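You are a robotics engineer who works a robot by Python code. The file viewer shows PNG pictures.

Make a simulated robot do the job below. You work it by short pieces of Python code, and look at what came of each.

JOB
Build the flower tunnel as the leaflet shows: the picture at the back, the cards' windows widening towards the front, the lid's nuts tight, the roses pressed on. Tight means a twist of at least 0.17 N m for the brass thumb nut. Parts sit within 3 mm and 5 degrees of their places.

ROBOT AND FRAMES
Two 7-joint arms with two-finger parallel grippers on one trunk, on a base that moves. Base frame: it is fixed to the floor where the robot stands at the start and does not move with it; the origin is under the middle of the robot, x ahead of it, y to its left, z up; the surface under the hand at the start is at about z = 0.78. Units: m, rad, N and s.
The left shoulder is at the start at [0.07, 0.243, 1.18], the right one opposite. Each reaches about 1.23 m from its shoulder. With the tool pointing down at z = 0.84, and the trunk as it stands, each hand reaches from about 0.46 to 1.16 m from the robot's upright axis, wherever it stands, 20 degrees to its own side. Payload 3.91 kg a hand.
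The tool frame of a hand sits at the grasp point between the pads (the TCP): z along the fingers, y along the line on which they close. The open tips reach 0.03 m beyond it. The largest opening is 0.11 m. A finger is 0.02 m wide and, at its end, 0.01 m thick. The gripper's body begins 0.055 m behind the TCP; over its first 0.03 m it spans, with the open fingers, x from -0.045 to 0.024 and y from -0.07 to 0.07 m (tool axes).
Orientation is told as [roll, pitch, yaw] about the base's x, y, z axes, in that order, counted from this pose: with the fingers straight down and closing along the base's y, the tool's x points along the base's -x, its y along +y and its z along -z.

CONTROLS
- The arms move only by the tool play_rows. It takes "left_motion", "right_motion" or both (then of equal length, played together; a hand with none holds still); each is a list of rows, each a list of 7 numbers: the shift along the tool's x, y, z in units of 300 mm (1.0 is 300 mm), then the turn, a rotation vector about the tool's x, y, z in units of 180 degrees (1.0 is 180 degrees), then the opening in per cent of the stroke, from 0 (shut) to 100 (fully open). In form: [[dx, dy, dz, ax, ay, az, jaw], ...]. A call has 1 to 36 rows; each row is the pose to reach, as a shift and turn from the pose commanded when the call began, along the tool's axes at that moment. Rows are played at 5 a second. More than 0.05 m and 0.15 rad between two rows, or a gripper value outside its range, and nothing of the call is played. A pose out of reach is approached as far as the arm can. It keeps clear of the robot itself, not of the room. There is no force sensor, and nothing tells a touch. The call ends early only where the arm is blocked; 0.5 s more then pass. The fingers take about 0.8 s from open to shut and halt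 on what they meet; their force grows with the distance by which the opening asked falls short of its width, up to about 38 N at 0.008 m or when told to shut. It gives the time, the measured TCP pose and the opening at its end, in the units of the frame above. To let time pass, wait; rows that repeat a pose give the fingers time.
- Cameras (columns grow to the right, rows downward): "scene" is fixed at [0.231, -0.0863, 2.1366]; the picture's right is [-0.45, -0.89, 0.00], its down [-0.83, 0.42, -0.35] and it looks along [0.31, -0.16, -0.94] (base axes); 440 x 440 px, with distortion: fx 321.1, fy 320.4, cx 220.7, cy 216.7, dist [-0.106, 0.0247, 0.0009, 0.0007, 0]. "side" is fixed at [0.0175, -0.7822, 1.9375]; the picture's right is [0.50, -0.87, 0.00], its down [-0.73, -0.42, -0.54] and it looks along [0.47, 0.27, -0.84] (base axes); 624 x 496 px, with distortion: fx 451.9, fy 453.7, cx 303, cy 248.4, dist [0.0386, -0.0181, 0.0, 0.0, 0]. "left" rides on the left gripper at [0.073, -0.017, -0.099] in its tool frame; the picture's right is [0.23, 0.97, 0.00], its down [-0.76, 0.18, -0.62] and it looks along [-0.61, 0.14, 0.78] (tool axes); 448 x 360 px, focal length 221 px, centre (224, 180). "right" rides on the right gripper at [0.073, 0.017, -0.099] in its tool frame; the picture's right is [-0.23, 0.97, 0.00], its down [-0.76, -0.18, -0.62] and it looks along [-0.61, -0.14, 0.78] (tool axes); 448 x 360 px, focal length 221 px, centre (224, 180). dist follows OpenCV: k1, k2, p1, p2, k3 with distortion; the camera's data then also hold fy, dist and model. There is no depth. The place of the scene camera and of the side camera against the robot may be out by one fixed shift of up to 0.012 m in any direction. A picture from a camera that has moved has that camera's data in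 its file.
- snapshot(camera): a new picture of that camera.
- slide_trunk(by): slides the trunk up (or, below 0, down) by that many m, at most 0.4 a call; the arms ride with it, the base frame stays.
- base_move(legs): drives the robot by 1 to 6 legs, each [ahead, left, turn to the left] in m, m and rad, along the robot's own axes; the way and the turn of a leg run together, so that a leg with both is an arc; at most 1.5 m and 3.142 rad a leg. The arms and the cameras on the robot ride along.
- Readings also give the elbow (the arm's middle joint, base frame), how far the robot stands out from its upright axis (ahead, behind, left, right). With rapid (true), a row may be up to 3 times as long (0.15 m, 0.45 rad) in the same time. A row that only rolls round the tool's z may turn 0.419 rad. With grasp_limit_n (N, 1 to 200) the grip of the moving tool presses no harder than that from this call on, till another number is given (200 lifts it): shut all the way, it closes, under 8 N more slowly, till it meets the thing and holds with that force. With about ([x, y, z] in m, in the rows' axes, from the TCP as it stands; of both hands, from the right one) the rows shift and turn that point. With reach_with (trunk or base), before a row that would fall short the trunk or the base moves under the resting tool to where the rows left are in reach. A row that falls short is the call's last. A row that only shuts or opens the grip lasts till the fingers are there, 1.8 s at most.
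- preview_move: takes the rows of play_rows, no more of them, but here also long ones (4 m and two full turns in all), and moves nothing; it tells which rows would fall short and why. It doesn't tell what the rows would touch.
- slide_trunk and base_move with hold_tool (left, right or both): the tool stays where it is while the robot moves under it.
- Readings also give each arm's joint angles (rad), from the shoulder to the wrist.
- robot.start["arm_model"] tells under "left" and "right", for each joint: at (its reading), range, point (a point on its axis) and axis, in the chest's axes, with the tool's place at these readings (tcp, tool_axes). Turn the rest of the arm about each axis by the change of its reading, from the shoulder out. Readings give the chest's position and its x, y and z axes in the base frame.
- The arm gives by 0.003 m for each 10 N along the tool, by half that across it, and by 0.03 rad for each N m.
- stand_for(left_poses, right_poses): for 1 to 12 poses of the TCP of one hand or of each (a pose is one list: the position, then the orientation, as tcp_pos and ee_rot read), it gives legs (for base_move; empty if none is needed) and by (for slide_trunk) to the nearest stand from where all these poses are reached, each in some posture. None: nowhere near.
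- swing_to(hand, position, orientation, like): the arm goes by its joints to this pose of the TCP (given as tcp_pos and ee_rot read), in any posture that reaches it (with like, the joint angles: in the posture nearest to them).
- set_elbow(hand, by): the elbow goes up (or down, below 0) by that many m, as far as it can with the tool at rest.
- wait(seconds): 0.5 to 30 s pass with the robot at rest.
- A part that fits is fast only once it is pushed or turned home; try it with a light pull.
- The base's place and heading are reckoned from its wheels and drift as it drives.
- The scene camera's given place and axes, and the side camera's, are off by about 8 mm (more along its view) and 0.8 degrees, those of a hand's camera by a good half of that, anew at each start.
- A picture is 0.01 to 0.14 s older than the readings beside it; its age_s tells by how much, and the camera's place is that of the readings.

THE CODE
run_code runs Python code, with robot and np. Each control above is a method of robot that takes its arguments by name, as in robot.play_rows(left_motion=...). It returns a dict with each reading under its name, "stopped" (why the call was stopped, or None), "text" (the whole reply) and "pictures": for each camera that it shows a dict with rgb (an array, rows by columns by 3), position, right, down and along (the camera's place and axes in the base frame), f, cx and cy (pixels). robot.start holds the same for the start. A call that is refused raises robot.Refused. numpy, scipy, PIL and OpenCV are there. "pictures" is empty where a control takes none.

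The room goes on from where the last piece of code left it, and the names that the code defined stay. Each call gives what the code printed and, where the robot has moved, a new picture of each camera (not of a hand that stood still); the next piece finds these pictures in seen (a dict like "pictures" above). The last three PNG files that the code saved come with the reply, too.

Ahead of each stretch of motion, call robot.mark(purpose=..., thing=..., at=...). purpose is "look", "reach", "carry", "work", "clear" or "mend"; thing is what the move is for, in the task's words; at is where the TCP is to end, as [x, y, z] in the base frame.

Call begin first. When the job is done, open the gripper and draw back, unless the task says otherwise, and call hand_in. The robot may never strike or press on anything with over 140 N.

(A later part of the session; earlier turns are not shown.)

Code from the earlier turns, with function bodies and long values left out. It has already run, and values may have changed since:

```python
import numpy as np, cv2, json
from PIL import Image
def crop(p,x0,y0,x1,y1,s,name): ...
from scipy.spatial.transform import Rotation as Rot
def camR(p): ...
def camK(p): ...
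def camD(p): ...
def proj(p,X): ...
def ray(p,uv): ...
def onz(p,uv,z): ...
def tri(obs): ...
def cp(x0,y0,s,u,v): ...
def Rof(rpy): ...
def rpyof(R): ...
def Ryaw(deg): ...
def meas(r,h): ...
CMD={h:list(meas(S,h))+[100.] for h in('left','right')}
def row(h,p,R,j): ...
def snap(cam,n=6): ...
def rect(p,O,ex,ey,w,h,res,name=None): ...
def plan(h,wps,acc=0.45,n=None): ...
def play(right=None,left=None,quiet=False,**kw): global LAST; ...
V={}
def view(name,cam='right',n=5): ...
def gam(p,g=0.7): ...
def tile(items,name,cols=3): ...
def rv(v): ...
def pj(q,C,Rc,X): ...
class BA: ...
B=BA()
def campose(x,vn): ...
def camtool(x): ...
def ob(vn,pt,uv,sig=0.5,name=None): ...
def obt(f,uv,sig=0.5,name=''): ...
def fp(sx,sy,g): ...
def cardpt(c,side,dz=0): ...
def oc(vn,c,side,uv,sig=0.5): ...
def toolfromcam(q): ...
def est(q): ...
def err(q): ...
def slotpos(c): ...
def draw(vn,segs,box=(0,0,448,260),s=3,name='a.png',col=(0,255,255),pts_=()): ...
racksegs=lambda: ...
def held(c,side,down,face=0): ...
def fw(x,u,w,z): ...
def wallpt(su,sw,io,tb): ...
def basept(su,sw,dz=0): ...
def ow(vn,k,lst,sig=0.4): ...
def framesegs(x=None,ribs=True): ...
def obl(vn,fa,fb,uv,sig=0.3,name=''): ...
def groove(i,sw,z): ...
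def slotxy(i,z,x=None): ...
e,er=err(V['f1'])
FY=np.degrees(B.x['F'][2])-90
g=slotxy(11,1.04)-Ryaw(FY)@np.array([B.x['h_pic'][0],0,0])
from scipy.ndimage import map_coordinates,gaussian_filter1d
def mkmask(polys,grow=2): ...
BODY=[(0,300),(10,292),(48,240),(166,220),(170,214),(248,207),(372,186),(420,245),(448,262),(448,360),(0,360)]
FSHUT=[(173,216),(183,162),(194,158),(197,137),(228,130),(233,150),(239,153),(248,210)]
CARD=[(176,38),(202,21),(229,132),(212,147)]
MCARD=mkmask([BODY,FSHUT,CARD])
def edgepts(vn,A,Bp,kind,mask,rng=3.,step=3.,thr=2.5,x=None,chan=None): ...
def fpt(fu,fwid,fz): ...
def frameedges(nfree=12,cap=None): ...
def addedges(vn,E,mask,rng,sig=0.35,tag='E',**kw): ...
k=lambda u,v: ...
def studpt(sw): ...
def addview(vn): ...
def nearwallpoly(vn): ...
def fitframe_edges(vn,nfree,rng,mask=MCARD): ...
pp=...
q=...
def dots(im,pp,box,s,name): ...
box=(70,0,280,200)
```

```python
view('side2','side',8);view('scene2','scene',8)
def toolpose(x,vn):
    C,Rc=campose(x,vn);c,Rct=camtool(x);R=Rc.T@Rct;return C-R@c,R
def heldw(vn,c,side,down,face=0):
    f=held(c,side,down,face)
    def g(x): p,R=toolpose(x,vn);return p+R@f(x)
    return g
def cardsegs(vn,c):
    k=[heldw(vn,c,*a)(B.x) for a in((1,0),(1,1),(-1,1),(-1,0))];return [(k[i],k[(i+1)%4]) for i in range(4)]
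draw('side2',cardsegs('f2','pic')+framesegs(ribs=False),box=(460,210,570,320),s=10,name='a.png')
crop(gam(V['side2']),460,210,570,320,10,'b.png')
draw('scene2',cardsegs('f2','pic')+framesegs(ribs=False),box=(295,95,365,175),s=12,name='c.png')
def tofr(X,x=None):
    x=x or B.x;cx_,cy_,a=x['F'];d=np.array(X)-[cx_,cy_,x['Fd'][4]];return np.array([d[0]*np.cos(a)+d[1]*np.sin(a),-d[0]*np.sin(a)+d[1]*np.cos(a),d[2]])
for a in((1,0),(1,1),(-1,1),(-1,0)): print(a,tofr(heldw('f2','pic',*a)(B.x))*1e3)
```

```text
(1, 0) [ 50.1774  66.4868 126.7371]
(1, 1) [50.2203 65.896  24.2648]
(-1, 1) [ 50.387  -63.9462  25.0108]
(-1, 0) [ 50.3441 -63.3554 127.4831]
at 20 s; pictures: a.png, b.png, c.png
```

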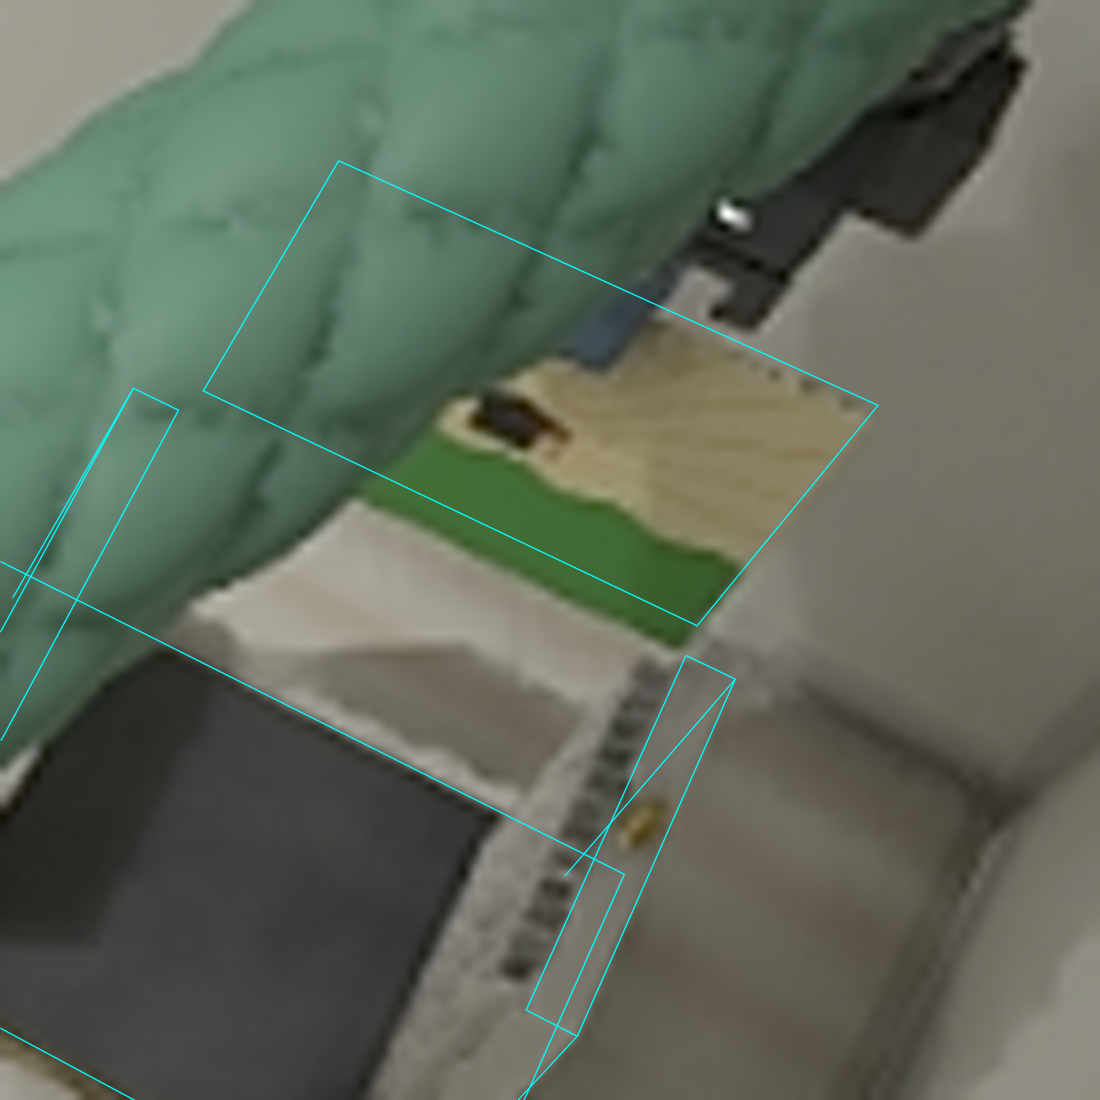

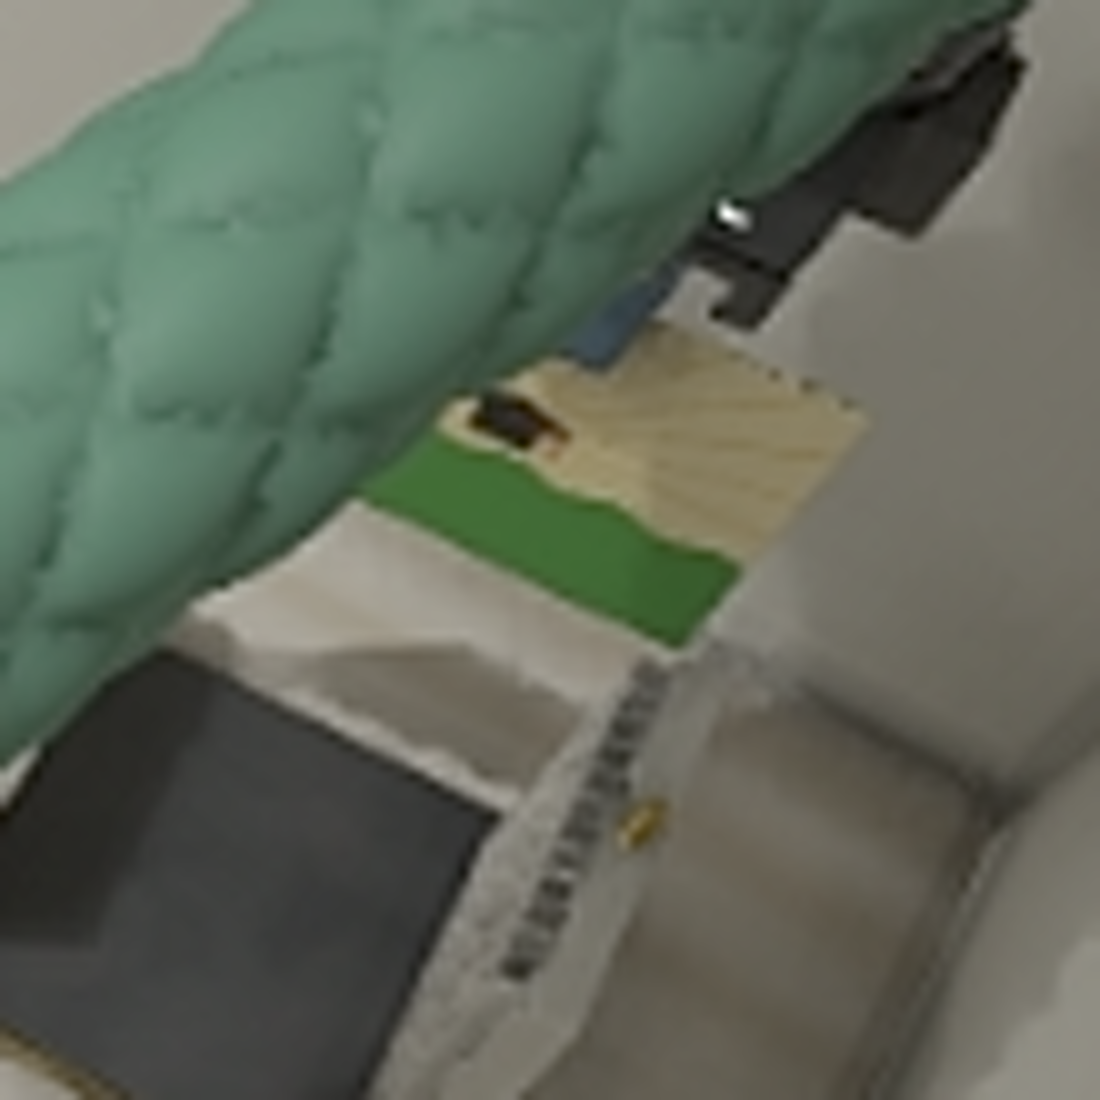

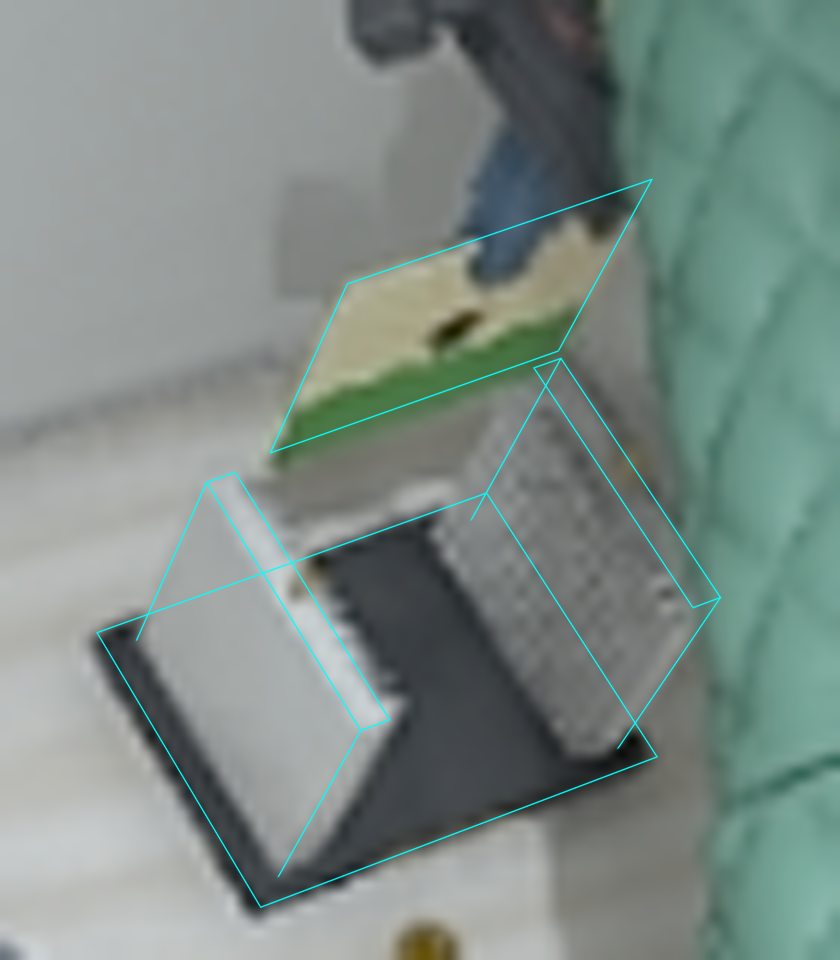

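```python
k=lambda u,v:cp(460,210,10,u,v)
ob('side2',heldw('f2','pic',-1,1,-0.001),k(680,652),0.4,name='cb');ob('side2',heldw('f2','pic',-1,0),k(872,410),0.5,name='ct')
obl('side2',heldw('f2','pic',-1,1,-0.001),heldw('f2','pic',1,1,-0.001),[k(365,500),k(520,574)],0.3,name='cbe')
k=lambda u,v:cp(295,95,12,u,v)
ob('scene2',heldw('f2','pic',1,0),k(345,284),0.5,name='ct');ob('scene2',heldw('f2','pic',1,1,-0.001),k(268,470),0.5,name='cb')
B.par('cardT',[0.002],[0.0005])
def heldT(c,side,down,face):
    def f(x):
        h=x['h_'+c];W=x['rack'][4]
        return np.array([h[0],0,0.022])+rv([h[3],h[2],h[4]])@np.array([side*W/2,face*x['cardT'][0]/2,h[1]-0.022+down*x['cardH'][0]])
    return f
MGRIP=mkmask([BODY,FSHUT],1)
def cardedges(vn,c,rng,inner=True):
    B.obs=[o for o in B.obs if not o[0].startswith(f'{vn}:C')];allp=[]
    E=[('tf',heldT(c,1,0,-1),heldT(c,0.1,0,-1),0.04),('bb',heldT(c,1,1,1),heldT(c,-0.9,1,1),0.04),('sf',heldT(c,1,0,-1),heldT(c,1,1,-1),0.12)]
    if inner: E.append(('tb',heldT(c,1,0,1),heldT(c,0.1,0,1),0.04))
    p,R=toolpose(B.x,vn)
    for n,fa,fb,m in E:
        a,b=p+R@fa(B.x),p+R@fb(B.x);u=edgepts(vn,a+(b-a)*m,b-(b-a)*m,'s',MGRIP,rng)
        if len(u)==0: continue
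        sg=0.35*max(1,(len(u)/3)**.5)
        def f(x,fa=fa,fb=fb,u=u,sg=sg):
            a,b=pj(V[vn],*camtool(x),np.array([fa(x),fb(x)]));d=(b-a)/np.linalg.norm(b-a)
            return ((u[:,0]-a[0])*d[1]-(u[:,1]-a[1])*d[0])/sg
        B.obs.append((f'{vn}:C{n}',f));allp+=list(u)
    return np.array(allp)
B.solve()
B.obs=[o for o in B.obs if not o[0].startswith('tool:pic')]
for rng in(1.3,1.):
    pc=cardedges('f1','pic',rng);cardedges('f2','pic',rng);B.solve()
B.show('m_right','F','Fd','cardH','cardT','h_pic','rack')
for a in((1,0),(1,1),(-1,1),(-1,0)): print(a,tofr(heldw('f2','pic',*a)(B.x))*1e3)
box=(160,10,240,155);dots(draw('f1',cardsegs('f1','pic'),box=box,s=8,name=None),pc,box,8,'a.png')
p,R=toolpose(B.x,'f2');print(p,np.degrees(rpyof(R)),tofr(p))
```

```text
it 3 rms 0.43 n 528
it 7 rms 0.4 n 720
it 5 rms 0.4 n 722
m_right [ 0.00267  0.00705 -0.00554  0.00544  0.00137 -0.00381] +- [0.00203 0.00172 0.00173 0.00031 0.00048 0.00089]
F [ 0.75792 -0.93898 -0.07497] +- [0.00072 0.00088 0.00232]
Fd [0.05998 0.08109 0.06838 0.05966 0.90286 0.7916  0.0695  0.09452 0.00902] +- [0.00025 0.00034 0.0003  0.00042 0.00133 0.0018  0.00036 0.00042 0.00004]
cardH [0.11089] +- [0.00135]
cardT [0.00156] +- [0.0001]
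h_pic [ 0.00065  0.01404 -0.00307  0.00149 -0.00119] +- [0.00042 0.00105 0.00331 0.00217 0.0023 ]
rack [ 0.62451 -0.03671 -0.12075  0.03315  0.12981  0.07484  0.89617] +- [0.00076 0.00066 0.00248 0.00031 0.00037 0.00026 0.0011 ]
(1, 0) [ 50.0383  66.1552 125.0036]
(1, 1) [49.7851 65.5059 14.1075]
(-1, 1) [ 50.0318 -64.3035  14.8645]
(-1, 0) [ 50.285  -63.6541 125.7606]
[ 0.808  -0.9421  1.0423] [ -0.0482  -0.1589 -94.2545] [0.0502 0.0006 0.1394]
at 20 s; pictures: a.png
```

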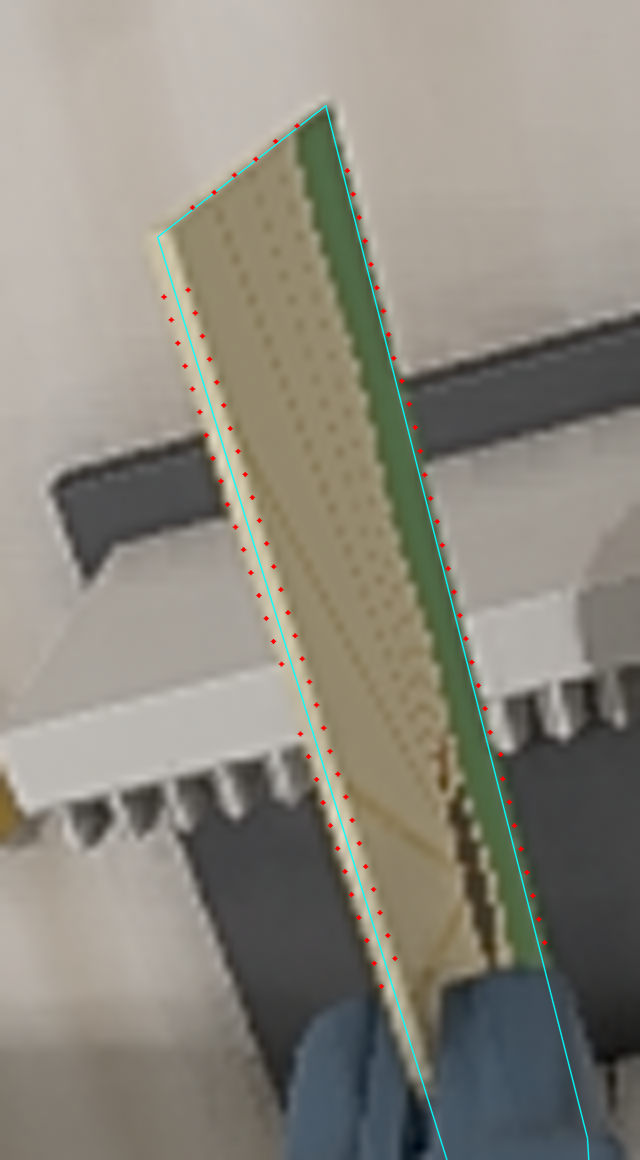

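```python
B.pr['cardH']=(np.array([0.11]),np.array([0.0005]))
def frvec(u,w,z=0): a=B.x['F'][2];return np.array([u*np.cos(a)-w*np.sin(a),u*np.sin(a)+w*np.cos(a),z])
p0=CMD['right'][0]+frvec(-0.0004,-0.0009)
robot.mark(purpose='carry',thing='picture card',at=[0.8075,-0.943,0.918])
r=play(right=plan('right',[dict(p=p0+[0,0,-0.008],v=0.04),dict(p=p0+[0,0,-0.045],v=0.04)]))
q=view('f3',n=6);print(toolfromcam(q)[0],err(q))
addview('f3')
for rng in(3.,1.5):
    pp=fitframe_edges('f3',11,rng);B.solve(free=['n_f3'])
for a in((1,0),(1,1),(-1,1),(-1,0)): print(a,tofr(heldw('f3','pic',*a)(B.x))*1e3)
print(B.x['n_f3']*1e3)
box=(30,0,280,220);dots(draw('f3',framesegs()+cardsegs('f3','pic'),box=box,s=5,name=None),pp,box,5,'a.png')
```

```text
right rows 6 t 21.7 pos [ 0.8064 -0.9441  0.9962] err mm [-1.6  1.9  2.4] roterr deg [-0.18 -0.04  0.08] gap 0.0003 q [1.478, 1.063, -1.311, 0.635, -1.742, 1.632, -1.936] elbow [0.365, -0.6963, 1.1666] chest [0.0072, -0.0011, 1.181]
[ 0.8078 -0.9436  0.9972] (array([-0.0008,  0.0022,  0.003 ]), array([-0.0041, -0.0004,  0.0005]))
it 3 rms 0.54 n 905
  big f3:LEnni5 [11.8]
it 2 rms 0.37 n 907
(1, 0) [49.3675 65.5226 79.3281]
(1, 1) [ 49.2155  64.6797 -31.5638]
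(-1, 1) [ 49.3034 -65.1232 -30.5855]
(-1, 0) [ 49.4554 -64.2803  80.3064]
[ 0.2817  0.3153 -0.8214 -0.528   0.8739 -0.5011]
at 22 s; pictures: scene, right, side, a.png
```

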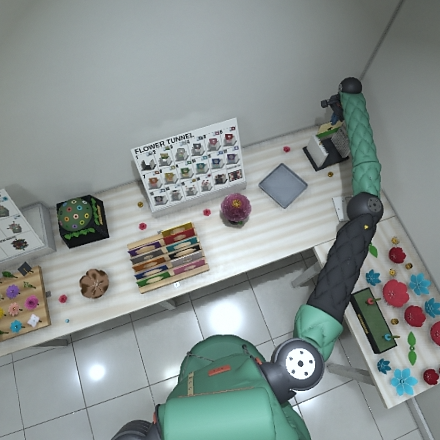

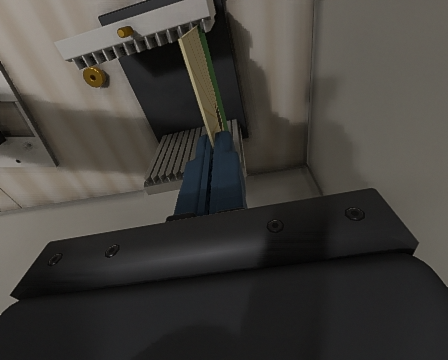

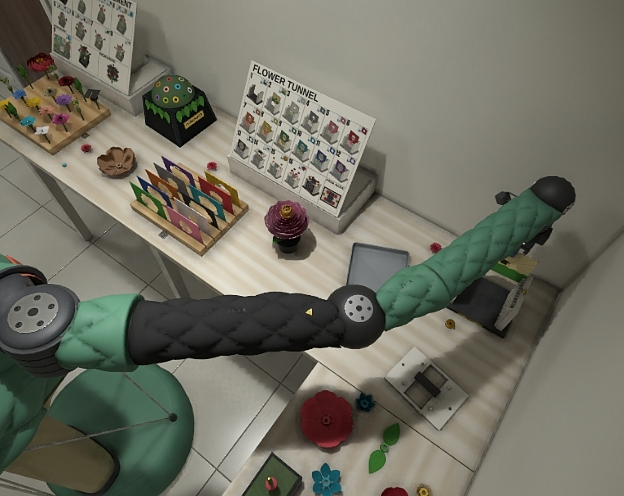

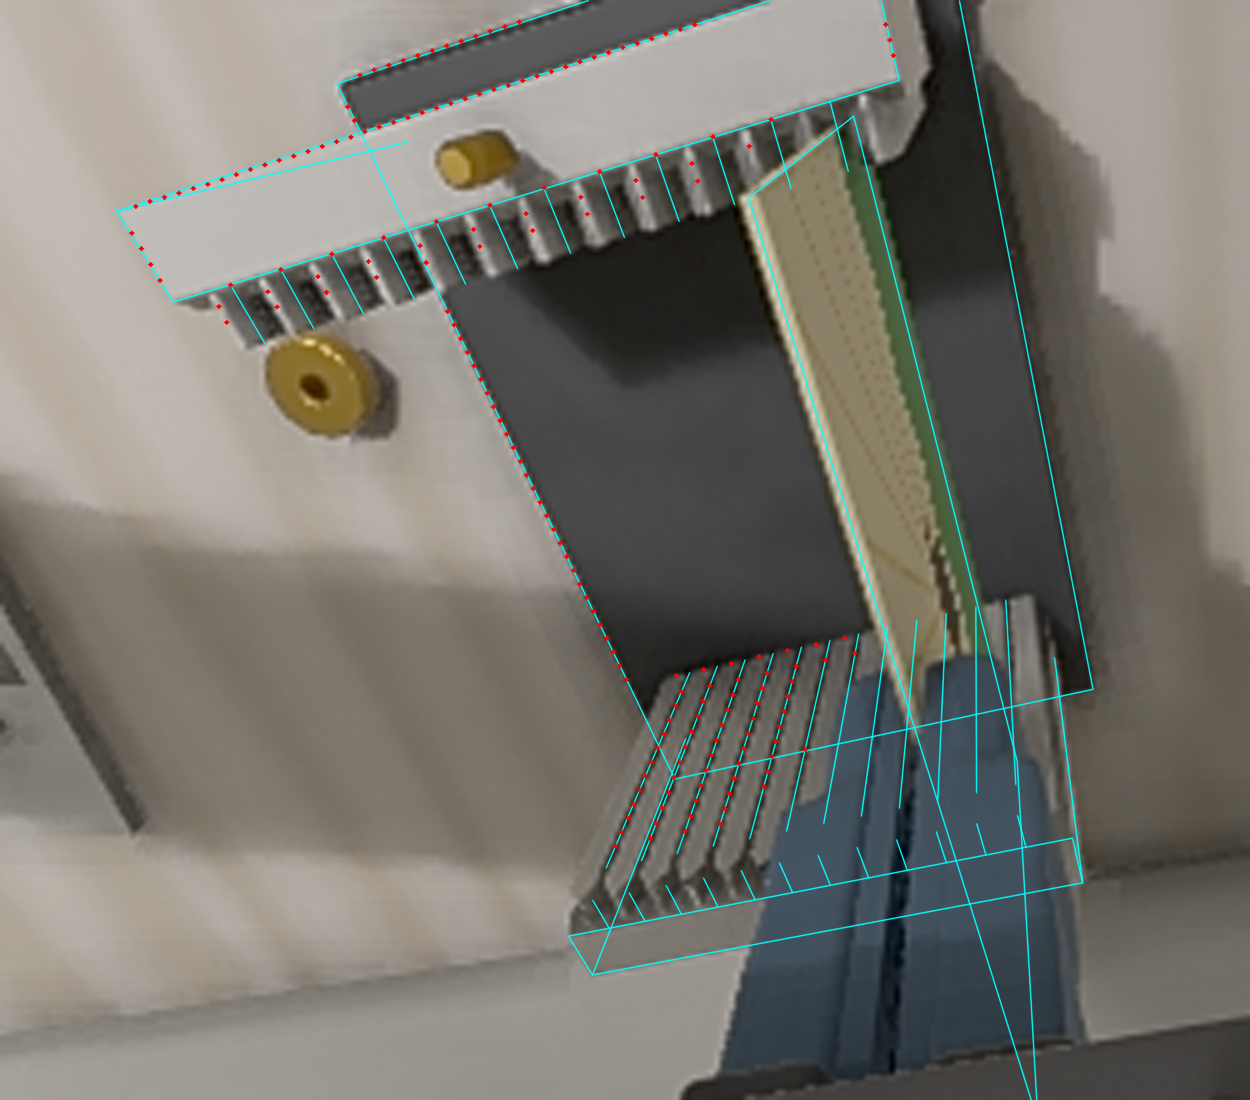

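```python
p0=CMD['right'][0]+frvec(0.0002,0)
r=play(right=plan('right',[dict(p=p0+[0,0,-0.077],v=0.07)]))
q=view('f4',n=4);addview('f4')
for rng in(4.,1.5):
    pp=fitframe_edges('f4',11,rng);B.solve(free=['n_f4'])
for a in((1,0),(1,1),(-1,1),(-1,0)): print(a,tofr(heldw('f4','pic',*a)(B.x))*1e3)
print(B.x['n_f4']*1e3)
box=(0,0,300,220);dots(draw('f4',framesegs()+cardsegs('f4','pic'),box=box,s=4,name=None),pp,box,4,'a.png')
robot.mark(purpose='clear',thing='picture card',at=[0.8075,-0.943,1.0])
r=play(right=[(CMD['right'][0],CMD['right'][1],20.)])
q=view('f5',n=6);crop(gam(q),0,0,300,220,4,'b.png')
```

```text
right rows 7 t 23.5 pos [ 0.8056 -0.945   0.9181] err mm [-2.6  1.   1.3] roterr deg [-0.06 -0.05  0.08] gap 0.0003 q [1.372, 1.051, -1.304, 0.614, -1.705, 1.538, -1.946] elbow [0.3653, -0.6933, 1.1307] chest [0.0079, -0.0016, 1.1815]
it 3 rms 0.51 n 1136
  big f4:LEnni6 [-9.5  7.9]
it 2 rms 0.36 n 1145
(1, 0) [49.442  65.03    1.3704]
(1, 1) [  49.2497   64.2828 -109.5269]
(-1, 1) [  49.2423  -65.5237 -108.6497]
(-1, 0) [ 49.4346 -64.7765   2.2475]
[-0.8473  0.0451 -2.9839  0.3489 -0.2374 -0.0517]
right rows 1 t 24.1 pos [ 0.8072 -0.9441  0.9178] err mm [-1.   1.9  1. ] roterr deg [-0.05  0.06  0.08] gap 0.0224 q [1.372, 1.051, -1.304, 0.613, -1.705, 1.538, -1.946] elbow [0.3653, -0.6933, 1.1307] chest [0.0075, -0.0017, 1.1814]
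at 24 s; pictures: scene, right, side, a.png, b.png
```

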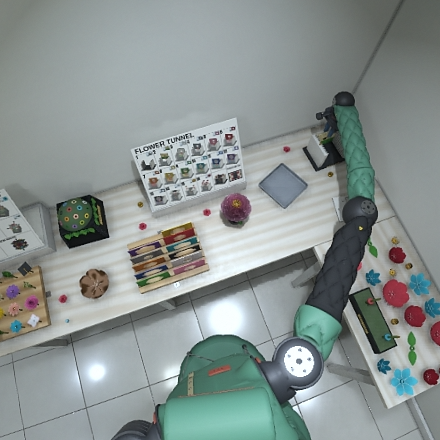

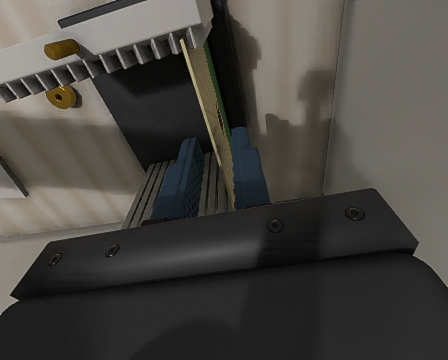

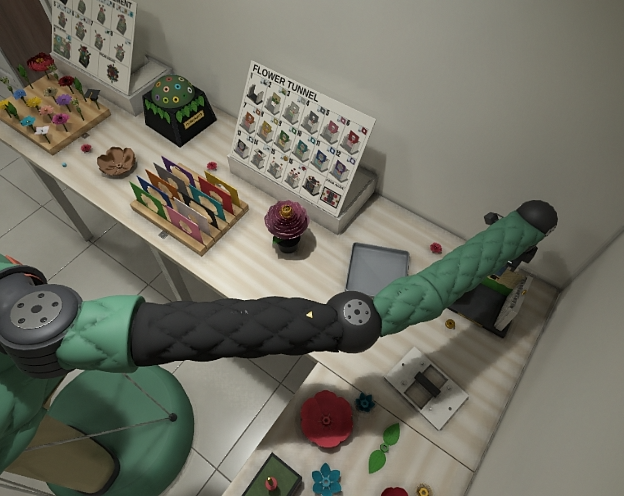

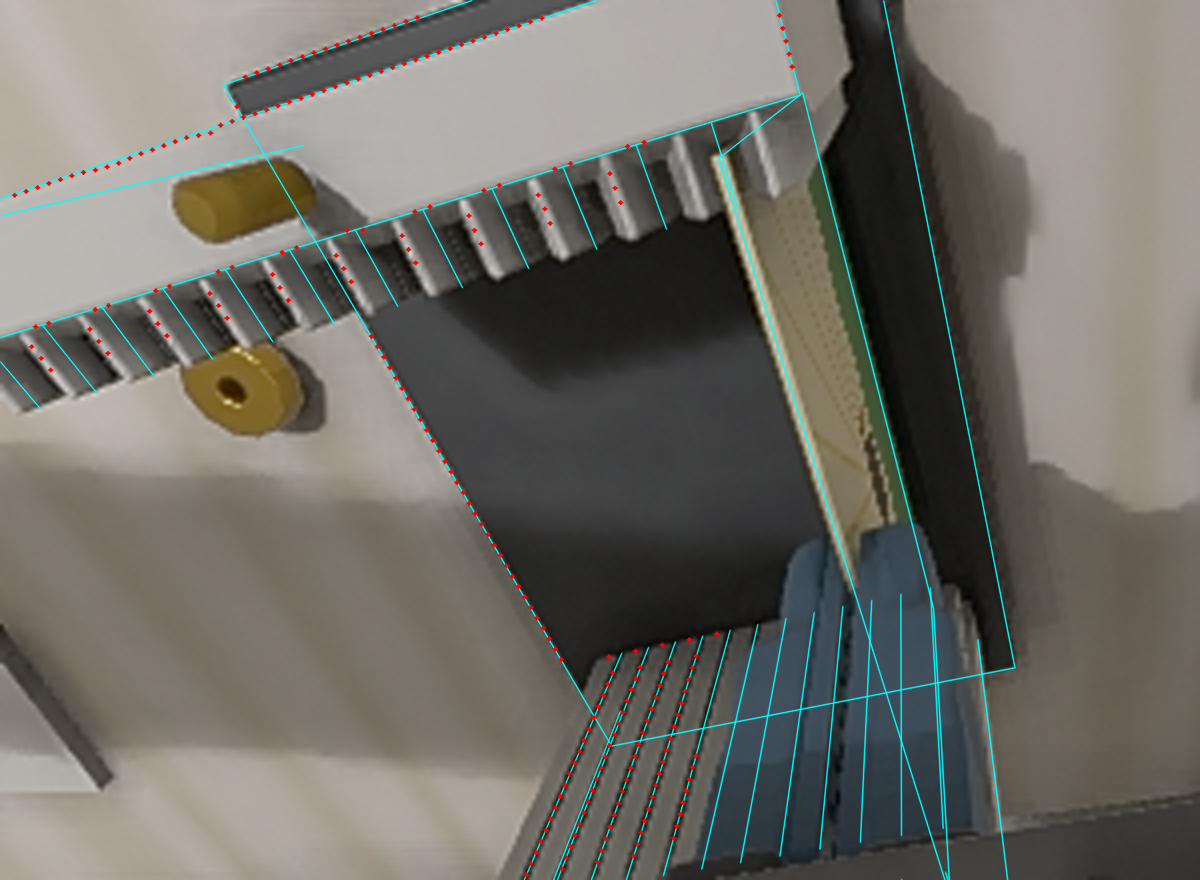

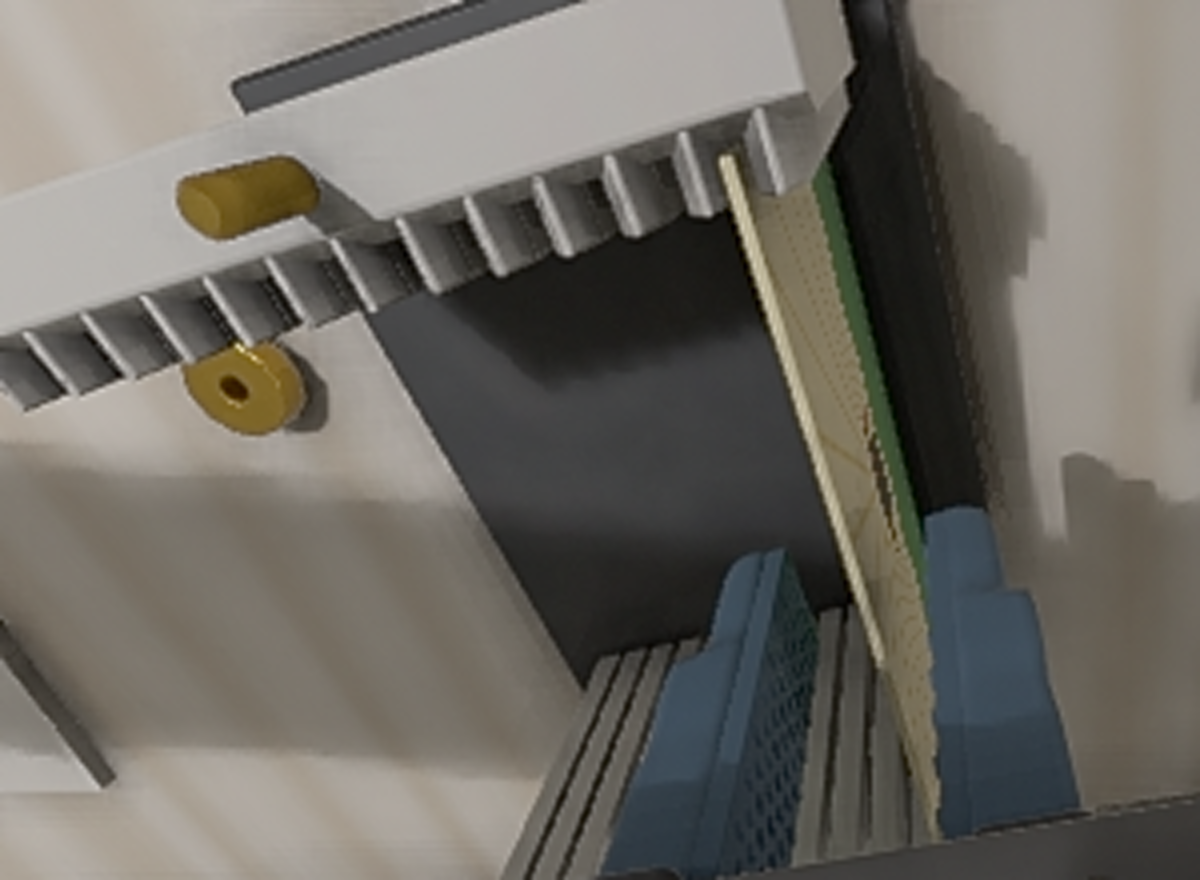

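```python
B.solve();B.show('m_right','F','Fd','stud','cardH','h_pic','rack','dahlia')
for vn in('r1','r2','r3','r5','f1','f2','f3','f4'):
    p,R=toolpose(B.x,vn);q=V[vn];print(vn,(p-q['cmd'][0])*1e3,np.degrees(Rot.from_matrix(R@q['cmd'][1].T).as_rotvec()),(p-est(q)[0])*1e3)
RACKYAW=np.degrees(B.x['rack'][2])-90;FY=np.degrees(B.x['F'][2])-90
ER=np.array([-0.004,0.0015,0.0015])
NAMES={'pic':'picture card','lgrey':'light grey card','dgrey':'dark grey card'}
def cname(c): return NAMES.get(c,c+' card')
def goto_card(c):
    g=slotpos(c);g[2]=B.x['rack'][6]+0.017
    robot.mark(purpose='reach',thing=cname(c),at=list(map(float,g)))
    p0=CMD['right'][0];t=g-ER
    d=t-p0;mid=p0+d*((-0.375-p0[1])/d[1]);mid[2]=1.035
    s=plan('right',[dict(p=p0+[0,0,0.055],r=0.035,v=0.2),dict(p=mid,r=0.15,yaw=(FY+RACKYAW)/2),dict(p=t+[0,0,0.075],yaw=RACKYAW,r=0.04),dict(p=t+[0,0,0.025],v=0.15),dict(p=t,v=0.07)])
    r=play(right=s)
    q=view('g_'+c,n=3);addview('g_'+c);p,R=est(q)
    print(c,'target',g,'off mm',(p-g)*1e3,'rot',np.degrees(rpyof(R))-[0,0,RACKYAW])
    draw('g_'+c,racksegs(),box=(40,0,340,230),s=3,name='a.png')
    return p-g
o=goto_card('lgrey')
```

```text
it 3 rms 0.35 n 1145
m_right [ 0.00304  0.00747 -0.00542  0.00553  0.00133 -0.00392] +- [0.00175 0.00152 0.00161 0.00027 0.00045 0.00087]
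F [ 0.7581  -0.9391  -0.07353] +- [0.00052 0.00067 0.00204]
Fd [0.05996 0.08103 0.06837 0.05951 0.90307 0.7925  0.06925 0.09463 0.00902] +- [0.0002  0.0003  0.00027 0.00036 0.00105 0.00136 0.0003  0.00036 0.00003]
stud [0.07404 0.9204 ] +- [0.00039 0.0015 ]
cardH [0.11011] +- [0.00047]
h_pic [ 0.00066  0.01427 -0.00297  0.00122 -0.00127] +- [0.00041 0.001   0.00324 0.00191 0.00227]
rack [ 0.62451 -0.03673 -0.12075  0.03316  0.12984  0.07485  0.89622] +- [0.00075 0.00065 0.00244 0.00031 0.00037 0.00026 0.00109]
dahlia [ 0.65937 -0.37561  0.95567] +- [0.00273 0.00233 0.00365]
r1 [-4.1319  2.4298  2.6523] [-0.1496  0.0432  0.2317] [0.2167 0.909  0.4769]
r2 [-3.0692  2.1215  1.1307] [ 0.0592  0.0096 -0.1459] [ 0.8829  0.4138 -0.1882]
r3 [-4.1574  1.202   1.2316] [ 0.1836 -0.0008  0.2909] [ 0.4227  0.3708 -0.34  ]
r5 [-3.0529  1.9906  0.8811] [ 0.1239 -0.0981  0.1122] [-0.2166  0.9598 -0.2448]
f1 [-0.6263  2.162   1.1232] [-0.2498  0.1015 -0.1539] [-0.4374  0.4553 -0.0745]
f2 [-0.4124  2.8437  3.6233] [-0.1384  0.0437  0.0614] [0.931  0.6339 0.5437]
f3 [-0.7606  3.1619  3.0758] [-0.2425 -0.     -0.015 ] [0.0415 0.9546 0.0532]
f4 [-0.972   2.6863  1.9785] [-0.1791  0.0445 -0.0416] [0.7991 0.4261 0.3142]
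right rows 25 t 30.3 pos [ 0.5681 -0.1062  0.9133] err mm [-2.7  0.2  1.6] roterr deg [ 0.11 -0.07  0.09] gap 0.0224 q [1.319, 0.787, -1.45, 2.255, -1.751, 1.632, 0.0] elbow [0.4642, -0.5987, 1.0798] chest [0.0072, 0.0033, 1.1762]
lgrey target [ 0.5668 -0.1049  0.9132] off mm [ 2.141  -0.0579  0.2284] rot [0.0969 0.1456 0.0447]
at 30 s; pictures: scene, right, side, a.png
```

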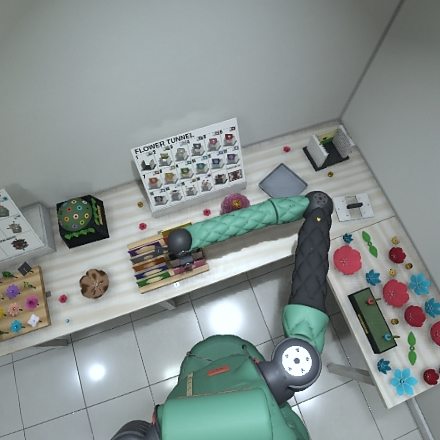

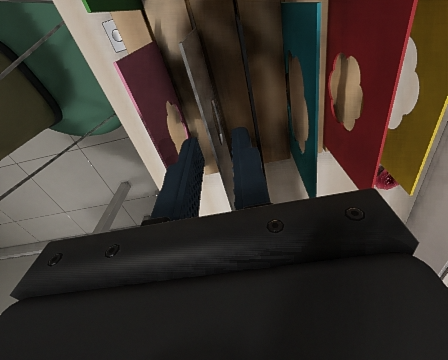

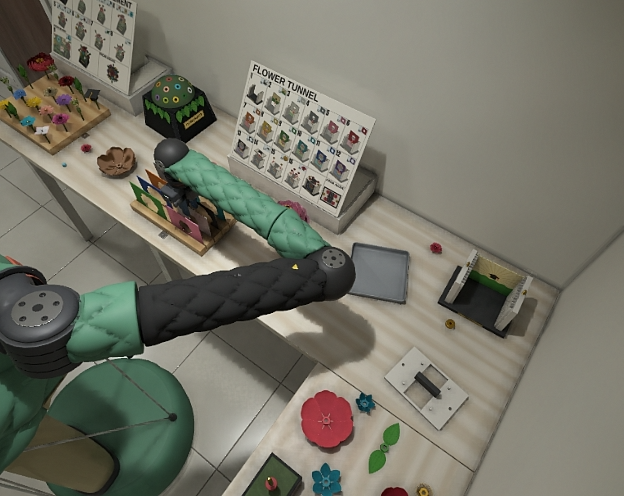

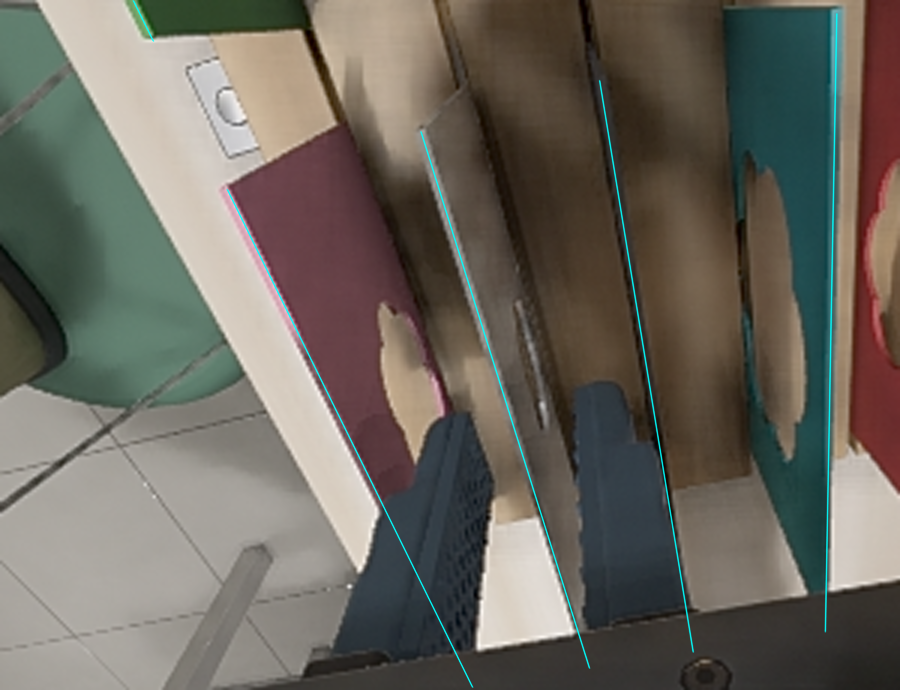

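```python
EF=np.array([-0.0005,0.0029,0.0034])
def frameedges2(cur):
    E=[e for e in frameedges(12) if not(e[0].startswith('gr') and int(e[0][2:])>=cur) and not(e[0].startswith('foot') and int(e[0][4:])>cur)]
    zt=lambda d:d[4]
    E.append(('fb',fpt(lambda d:d[0],lambda d:-d[2]-.002,zt),fpt(lambda d:d[0],lambda d:-d[1]+.002,zt),'s'))
    E.append(('fo',fpt(lambda d:-d[0]+.002,lambda d:-d[1],zt),fpt(lambda d:d[0]-.002,lambda d:-d[1],zt),'s'))
    return E
def fit_hover(vn,c,cur,mask=None,rngs=(3.,1.5,1.2),freeF=False):
    addview(vn);mask=MCARD if mask is None else mask
    if c: B.par('h_'+c,[0.0003,0.017,-0.002,0.001,-0.001],[0.003,0.002,0.008,0.004,0.002])
    for rng in rngs:
        E=frameedges2(cur)
        if rng>2.5: E=[e for e in E if not e[0].startswith(('gr','ridge'))]
        near=[e for e in E if e[0][0]=='n' or e[0].startswith('ridge')];far=[e for e in E if e not in near]
        a=addedges(vn,near,mask,rng,tag='En');b=addedges(vn,far,mask|mkmask([nearwallpoly(vn)],1),rng,tag='Ef')
        pc=cardedges(vn,c,min(rng,2.),inner=False) if c else np.zeros((0,2))
        obs=[o for o in B.obs if o[0].startswith(vn+':')]
        B.solve(free=['n_'+vn]+(['h_'+c] if c else []),obs=obs,verbose=False)
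    al=np.concatenate(list(B.res.values()))
    print(vn,'pts',len(al),'rms',np.sqrt((al**2).mean()).round(2),'n',B.x['n_'+vn]*1e3,'sd',B.sd['n_'+vn]*1e3)
    return np.vstack([a.reshape(-1,2),b.reshape(-1,2),pc.reshape(-1,2)])
def cardstate(vn,c):
    K=np.array([tofr(heldw(vn,c,*a)(B.x)) for a in((1,0),(1,1),(-1,1),(-1,0))]);return K
def carry_card(c,i,off):
    robot.mark(purpose='carry',thing=cname(c),at=list(map(float,slotxy(i,B.x['Fd'][4]+0.0315))))
    p0,R0_,_=CMD['right'];p0=p0.copy();pre=[]
    if np.linalg.norm(off[:2])>0.0013: p0[:2]-=off[:2]*0.85;pre=[(p0,R0_,20.)]
    pre+=[(p0,R0_,0.)];keep=CMD['right'];CMD['right']=[p0,R0_,0.]
    t=slotxy(i,B.x['Fd'][4]+0.012+0.127)-EF-frvec(0,0.0005)
    d=t-p0;f=(-0.25-p0[1])/d[1];m1=p0+d*f;m1[2]=1.112;m2=p0+d*((-0.52-p0[1])/d[1]);m2[2]=1.112
    s=plan('right',[dict(p=p0+[0,0,0.02],v=0.08),dict(p=p0+[0,0,0.165],r=0.04,v=0.22),dict(p=m1,r=0.04),dict(p=m2,r=0.1,yaw=(FY+RACKYAW)/2),dict(p=t+[0,0,0.038],yaw=FY,r=0.03),dict(p=t,v=0.1)])
    CMD['right']=keep
    r=play(right=pre+s)
    vn='h_'+c+'_v';view(vn,n=6);pp=fit_hover(vn,c,i);K=cardstate(vn,c)
    print('held',B.x['h_'+c]*1e3,'slot u',(i-5.5)*B.x['Fd'][8]*1e3);print(K*1e3)
    box=(40,0,360,200);dots(draw(vn,framesegs()+cardsegs(vn,c)[:2],box=box,s=4,name=None),pp,box,4,'a.png')
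    return K
K=carry_card('lgrey',10,o)
```

```text
right rows 29 t 36.9 pos [ 0.7995 -0.9445  1.0398] err mm [0.4 1.  1.1] roterr deg [-0.07 -0.11 -0.15] gap 0.0007 q [1.506, 1.075, -1.243, 0.66, -1.803, 1.703, -1.934] elbow [0.3552, -0.7025, 1.173] chest [0.0074, -0.0005, 1.1808]
h_lgrey_v pts 231 rms 0.26 n [-1.1493 -0.8322 -3.4612  1.3537 -0.3799 -0.0322] sd [1.0652 1.3336 0.9767 0.3332 0.2728 0.3056]
held [-0.4068 15.1688 -0.8104  0.2166 -1.5074] slot u 40.603123690603866
[[ 42.2633  62.4346 121.248 ]
 [ 42.5198  62.2504  11.1431]
 [ 42.3547 -67.5842  11.3631]
 [ 42.0983 -67.4001 121.468 ]]
at 37 s; pictures: scene, right, side, a.png
```

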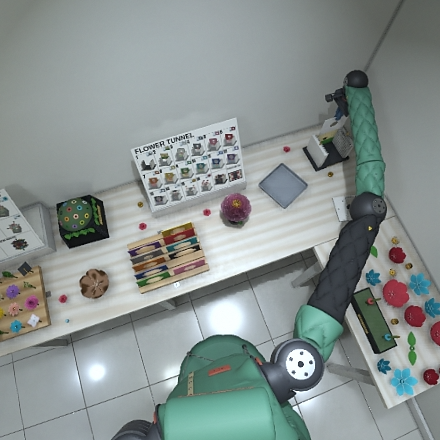

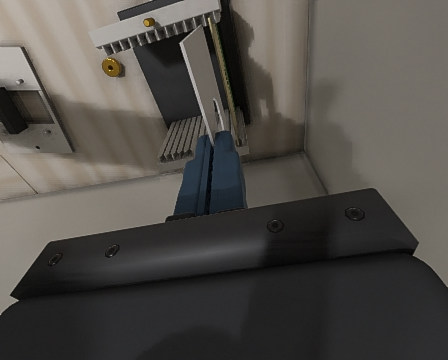

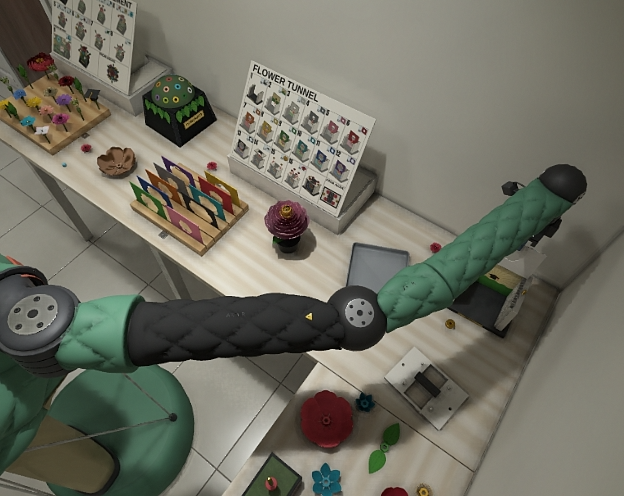

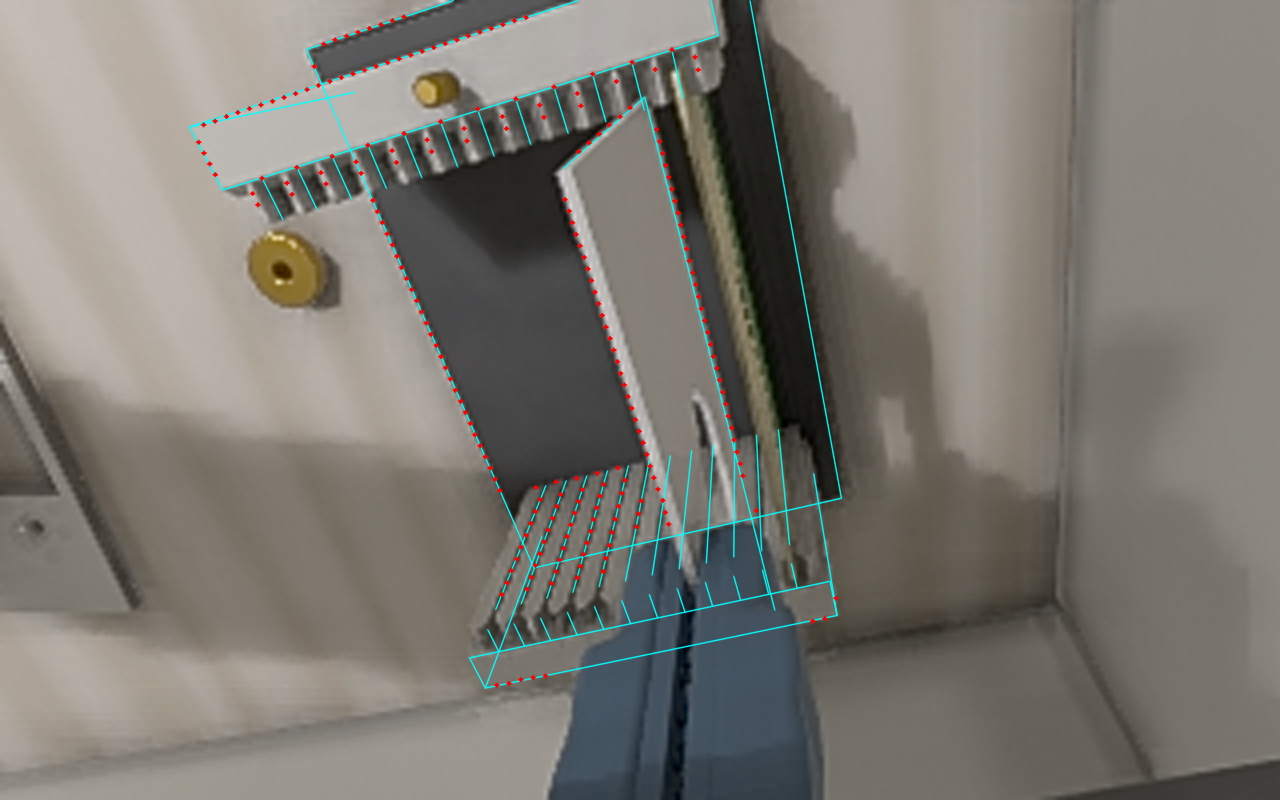

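```python
B.par('cardT2',[0.002],[0.0003])
def heldT(c,side,down,face):
    tk='cardT' if c=='pic' else 'cardT2'
    def f(x):
        h=x['h_'+c];W=x['rack'][4]
        return np.array([h[0],0,0.022])+rv([h[3],h[2],h[4]])@np.array([side*W/2,face*x[tk][0]/2,h[1]-0.022+down*x['cardH'][0]])
    return f
vn='h_lgrey_v'
for it in range(2):
    cardedges(vn,'lgrey',1.2,inner=True);B.solve(free=['n_'+vn,'h_lgrey','cardT2'],obs=[o for o in B.obs if o[0].startswith(vn+':')])
B.show('cardT2','h_lgrey');K=cardstate(vn,'lgrey');print(K*1e3)
def insert_card(c,i,K):
    vn='h_'+c+'_v';p,R=toolpose(B.x,vn);us=(i-5.5)*B.x['Fd'][8]
    bot=K[1:3].mean(0);top=K[[0,3]].mean(0)
    tw=(K[1,0]-K[2,0])/0.13;lean=(top[0]-bot[0])/0.11;skew=(top[1]-bot[1])/0.11
    print('twist,lean,skew deg',np.degrees([tw,lean,skew]))
    p0,R0_,_=CMD['right']
    d1=frvec(us-bot[0]+0.0001,-bot[1]);mid=0.5*(top+bot);d2=frvec(us-mid[0]+0.0003,-mid[1])
    dz=B.x['Fd'][4]+0.0325-p[2]
    R1=rv([0,0,tw])@R0_ if abs(tw)>0.004 else R0_
    s=plan('right',[dict(p=p0+d1+[0,0,-0.005],R=R1,v=0.02,r=0.002),dict(p=p0+d1+[0,0,-0.03],v=0.045),dict(p=p0+d2+[0,0,dz],v=0.085)])
    r=play(right=s)
    q=view('i_'+c,n=2);print('tcp above wall mm',(est(q)[0][2]-B.x['Fd'][4])*1e3)
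    a=cv2.resize(gam(q)[0:220,60:320],None,fx=3,fy=3,interpolation=cv2.INTER_CUBIC)
    robot.mark(purpose='clear',thing=cname(c),at=list(map(float,slotxy(i,0.99))))
    r=play(right=[(CMD['right'][0],CMD['right'][1],20.)],quiet=True)
    q=view('o_'+c,n=3);b=cv2.resize(gam(q)[0:220,60:320],None,fx=3,fy=3,interpolation=cv2.INTER_CUBIC)
    Image.fromarray(np.hstack([a,b])).save('b.png')
insert_card('lgrey',10,K)
```

```text
it 2 rms 0.25 n 260
it 1 rms 0.25 n 260
cardT2 [0.00177] +- [0.00013]
h_lgrey [-0.00046  0.01544 -0.0008   0.00132 -0.0015 ] +- [0.00019 0.00057 0.00425 0.00175 0.00181]
[[ 42.2717  62.3783 120.9752]
 [ 42.4062  62.1959  10.8701]
 [ 42.2399 -67.6388  11.0883]
 [ 42.1054 -67.4564 121.1934]]
twist,lean,skew deg [ 0.0733 -0.0701  0.095 ]
right rows 10 t 39.4 pos [ 0.7973 -0.9419  0.9365] err mm [-0.6  0.9  1.9] roterr deg [ 0.02 -0.52 -0.1 ] gap 0.0007 q [1.353, 1.091, -1.232, 0.693, -1.742, 1.571, -1.913] elbow [0.3482, -0.7046, 1.1326] chest [0.0076, -0.0004, 1.1808]
tcp above wall mm 33.13817036424105
at 41 s; pictures: scene, right, side, b.png
```

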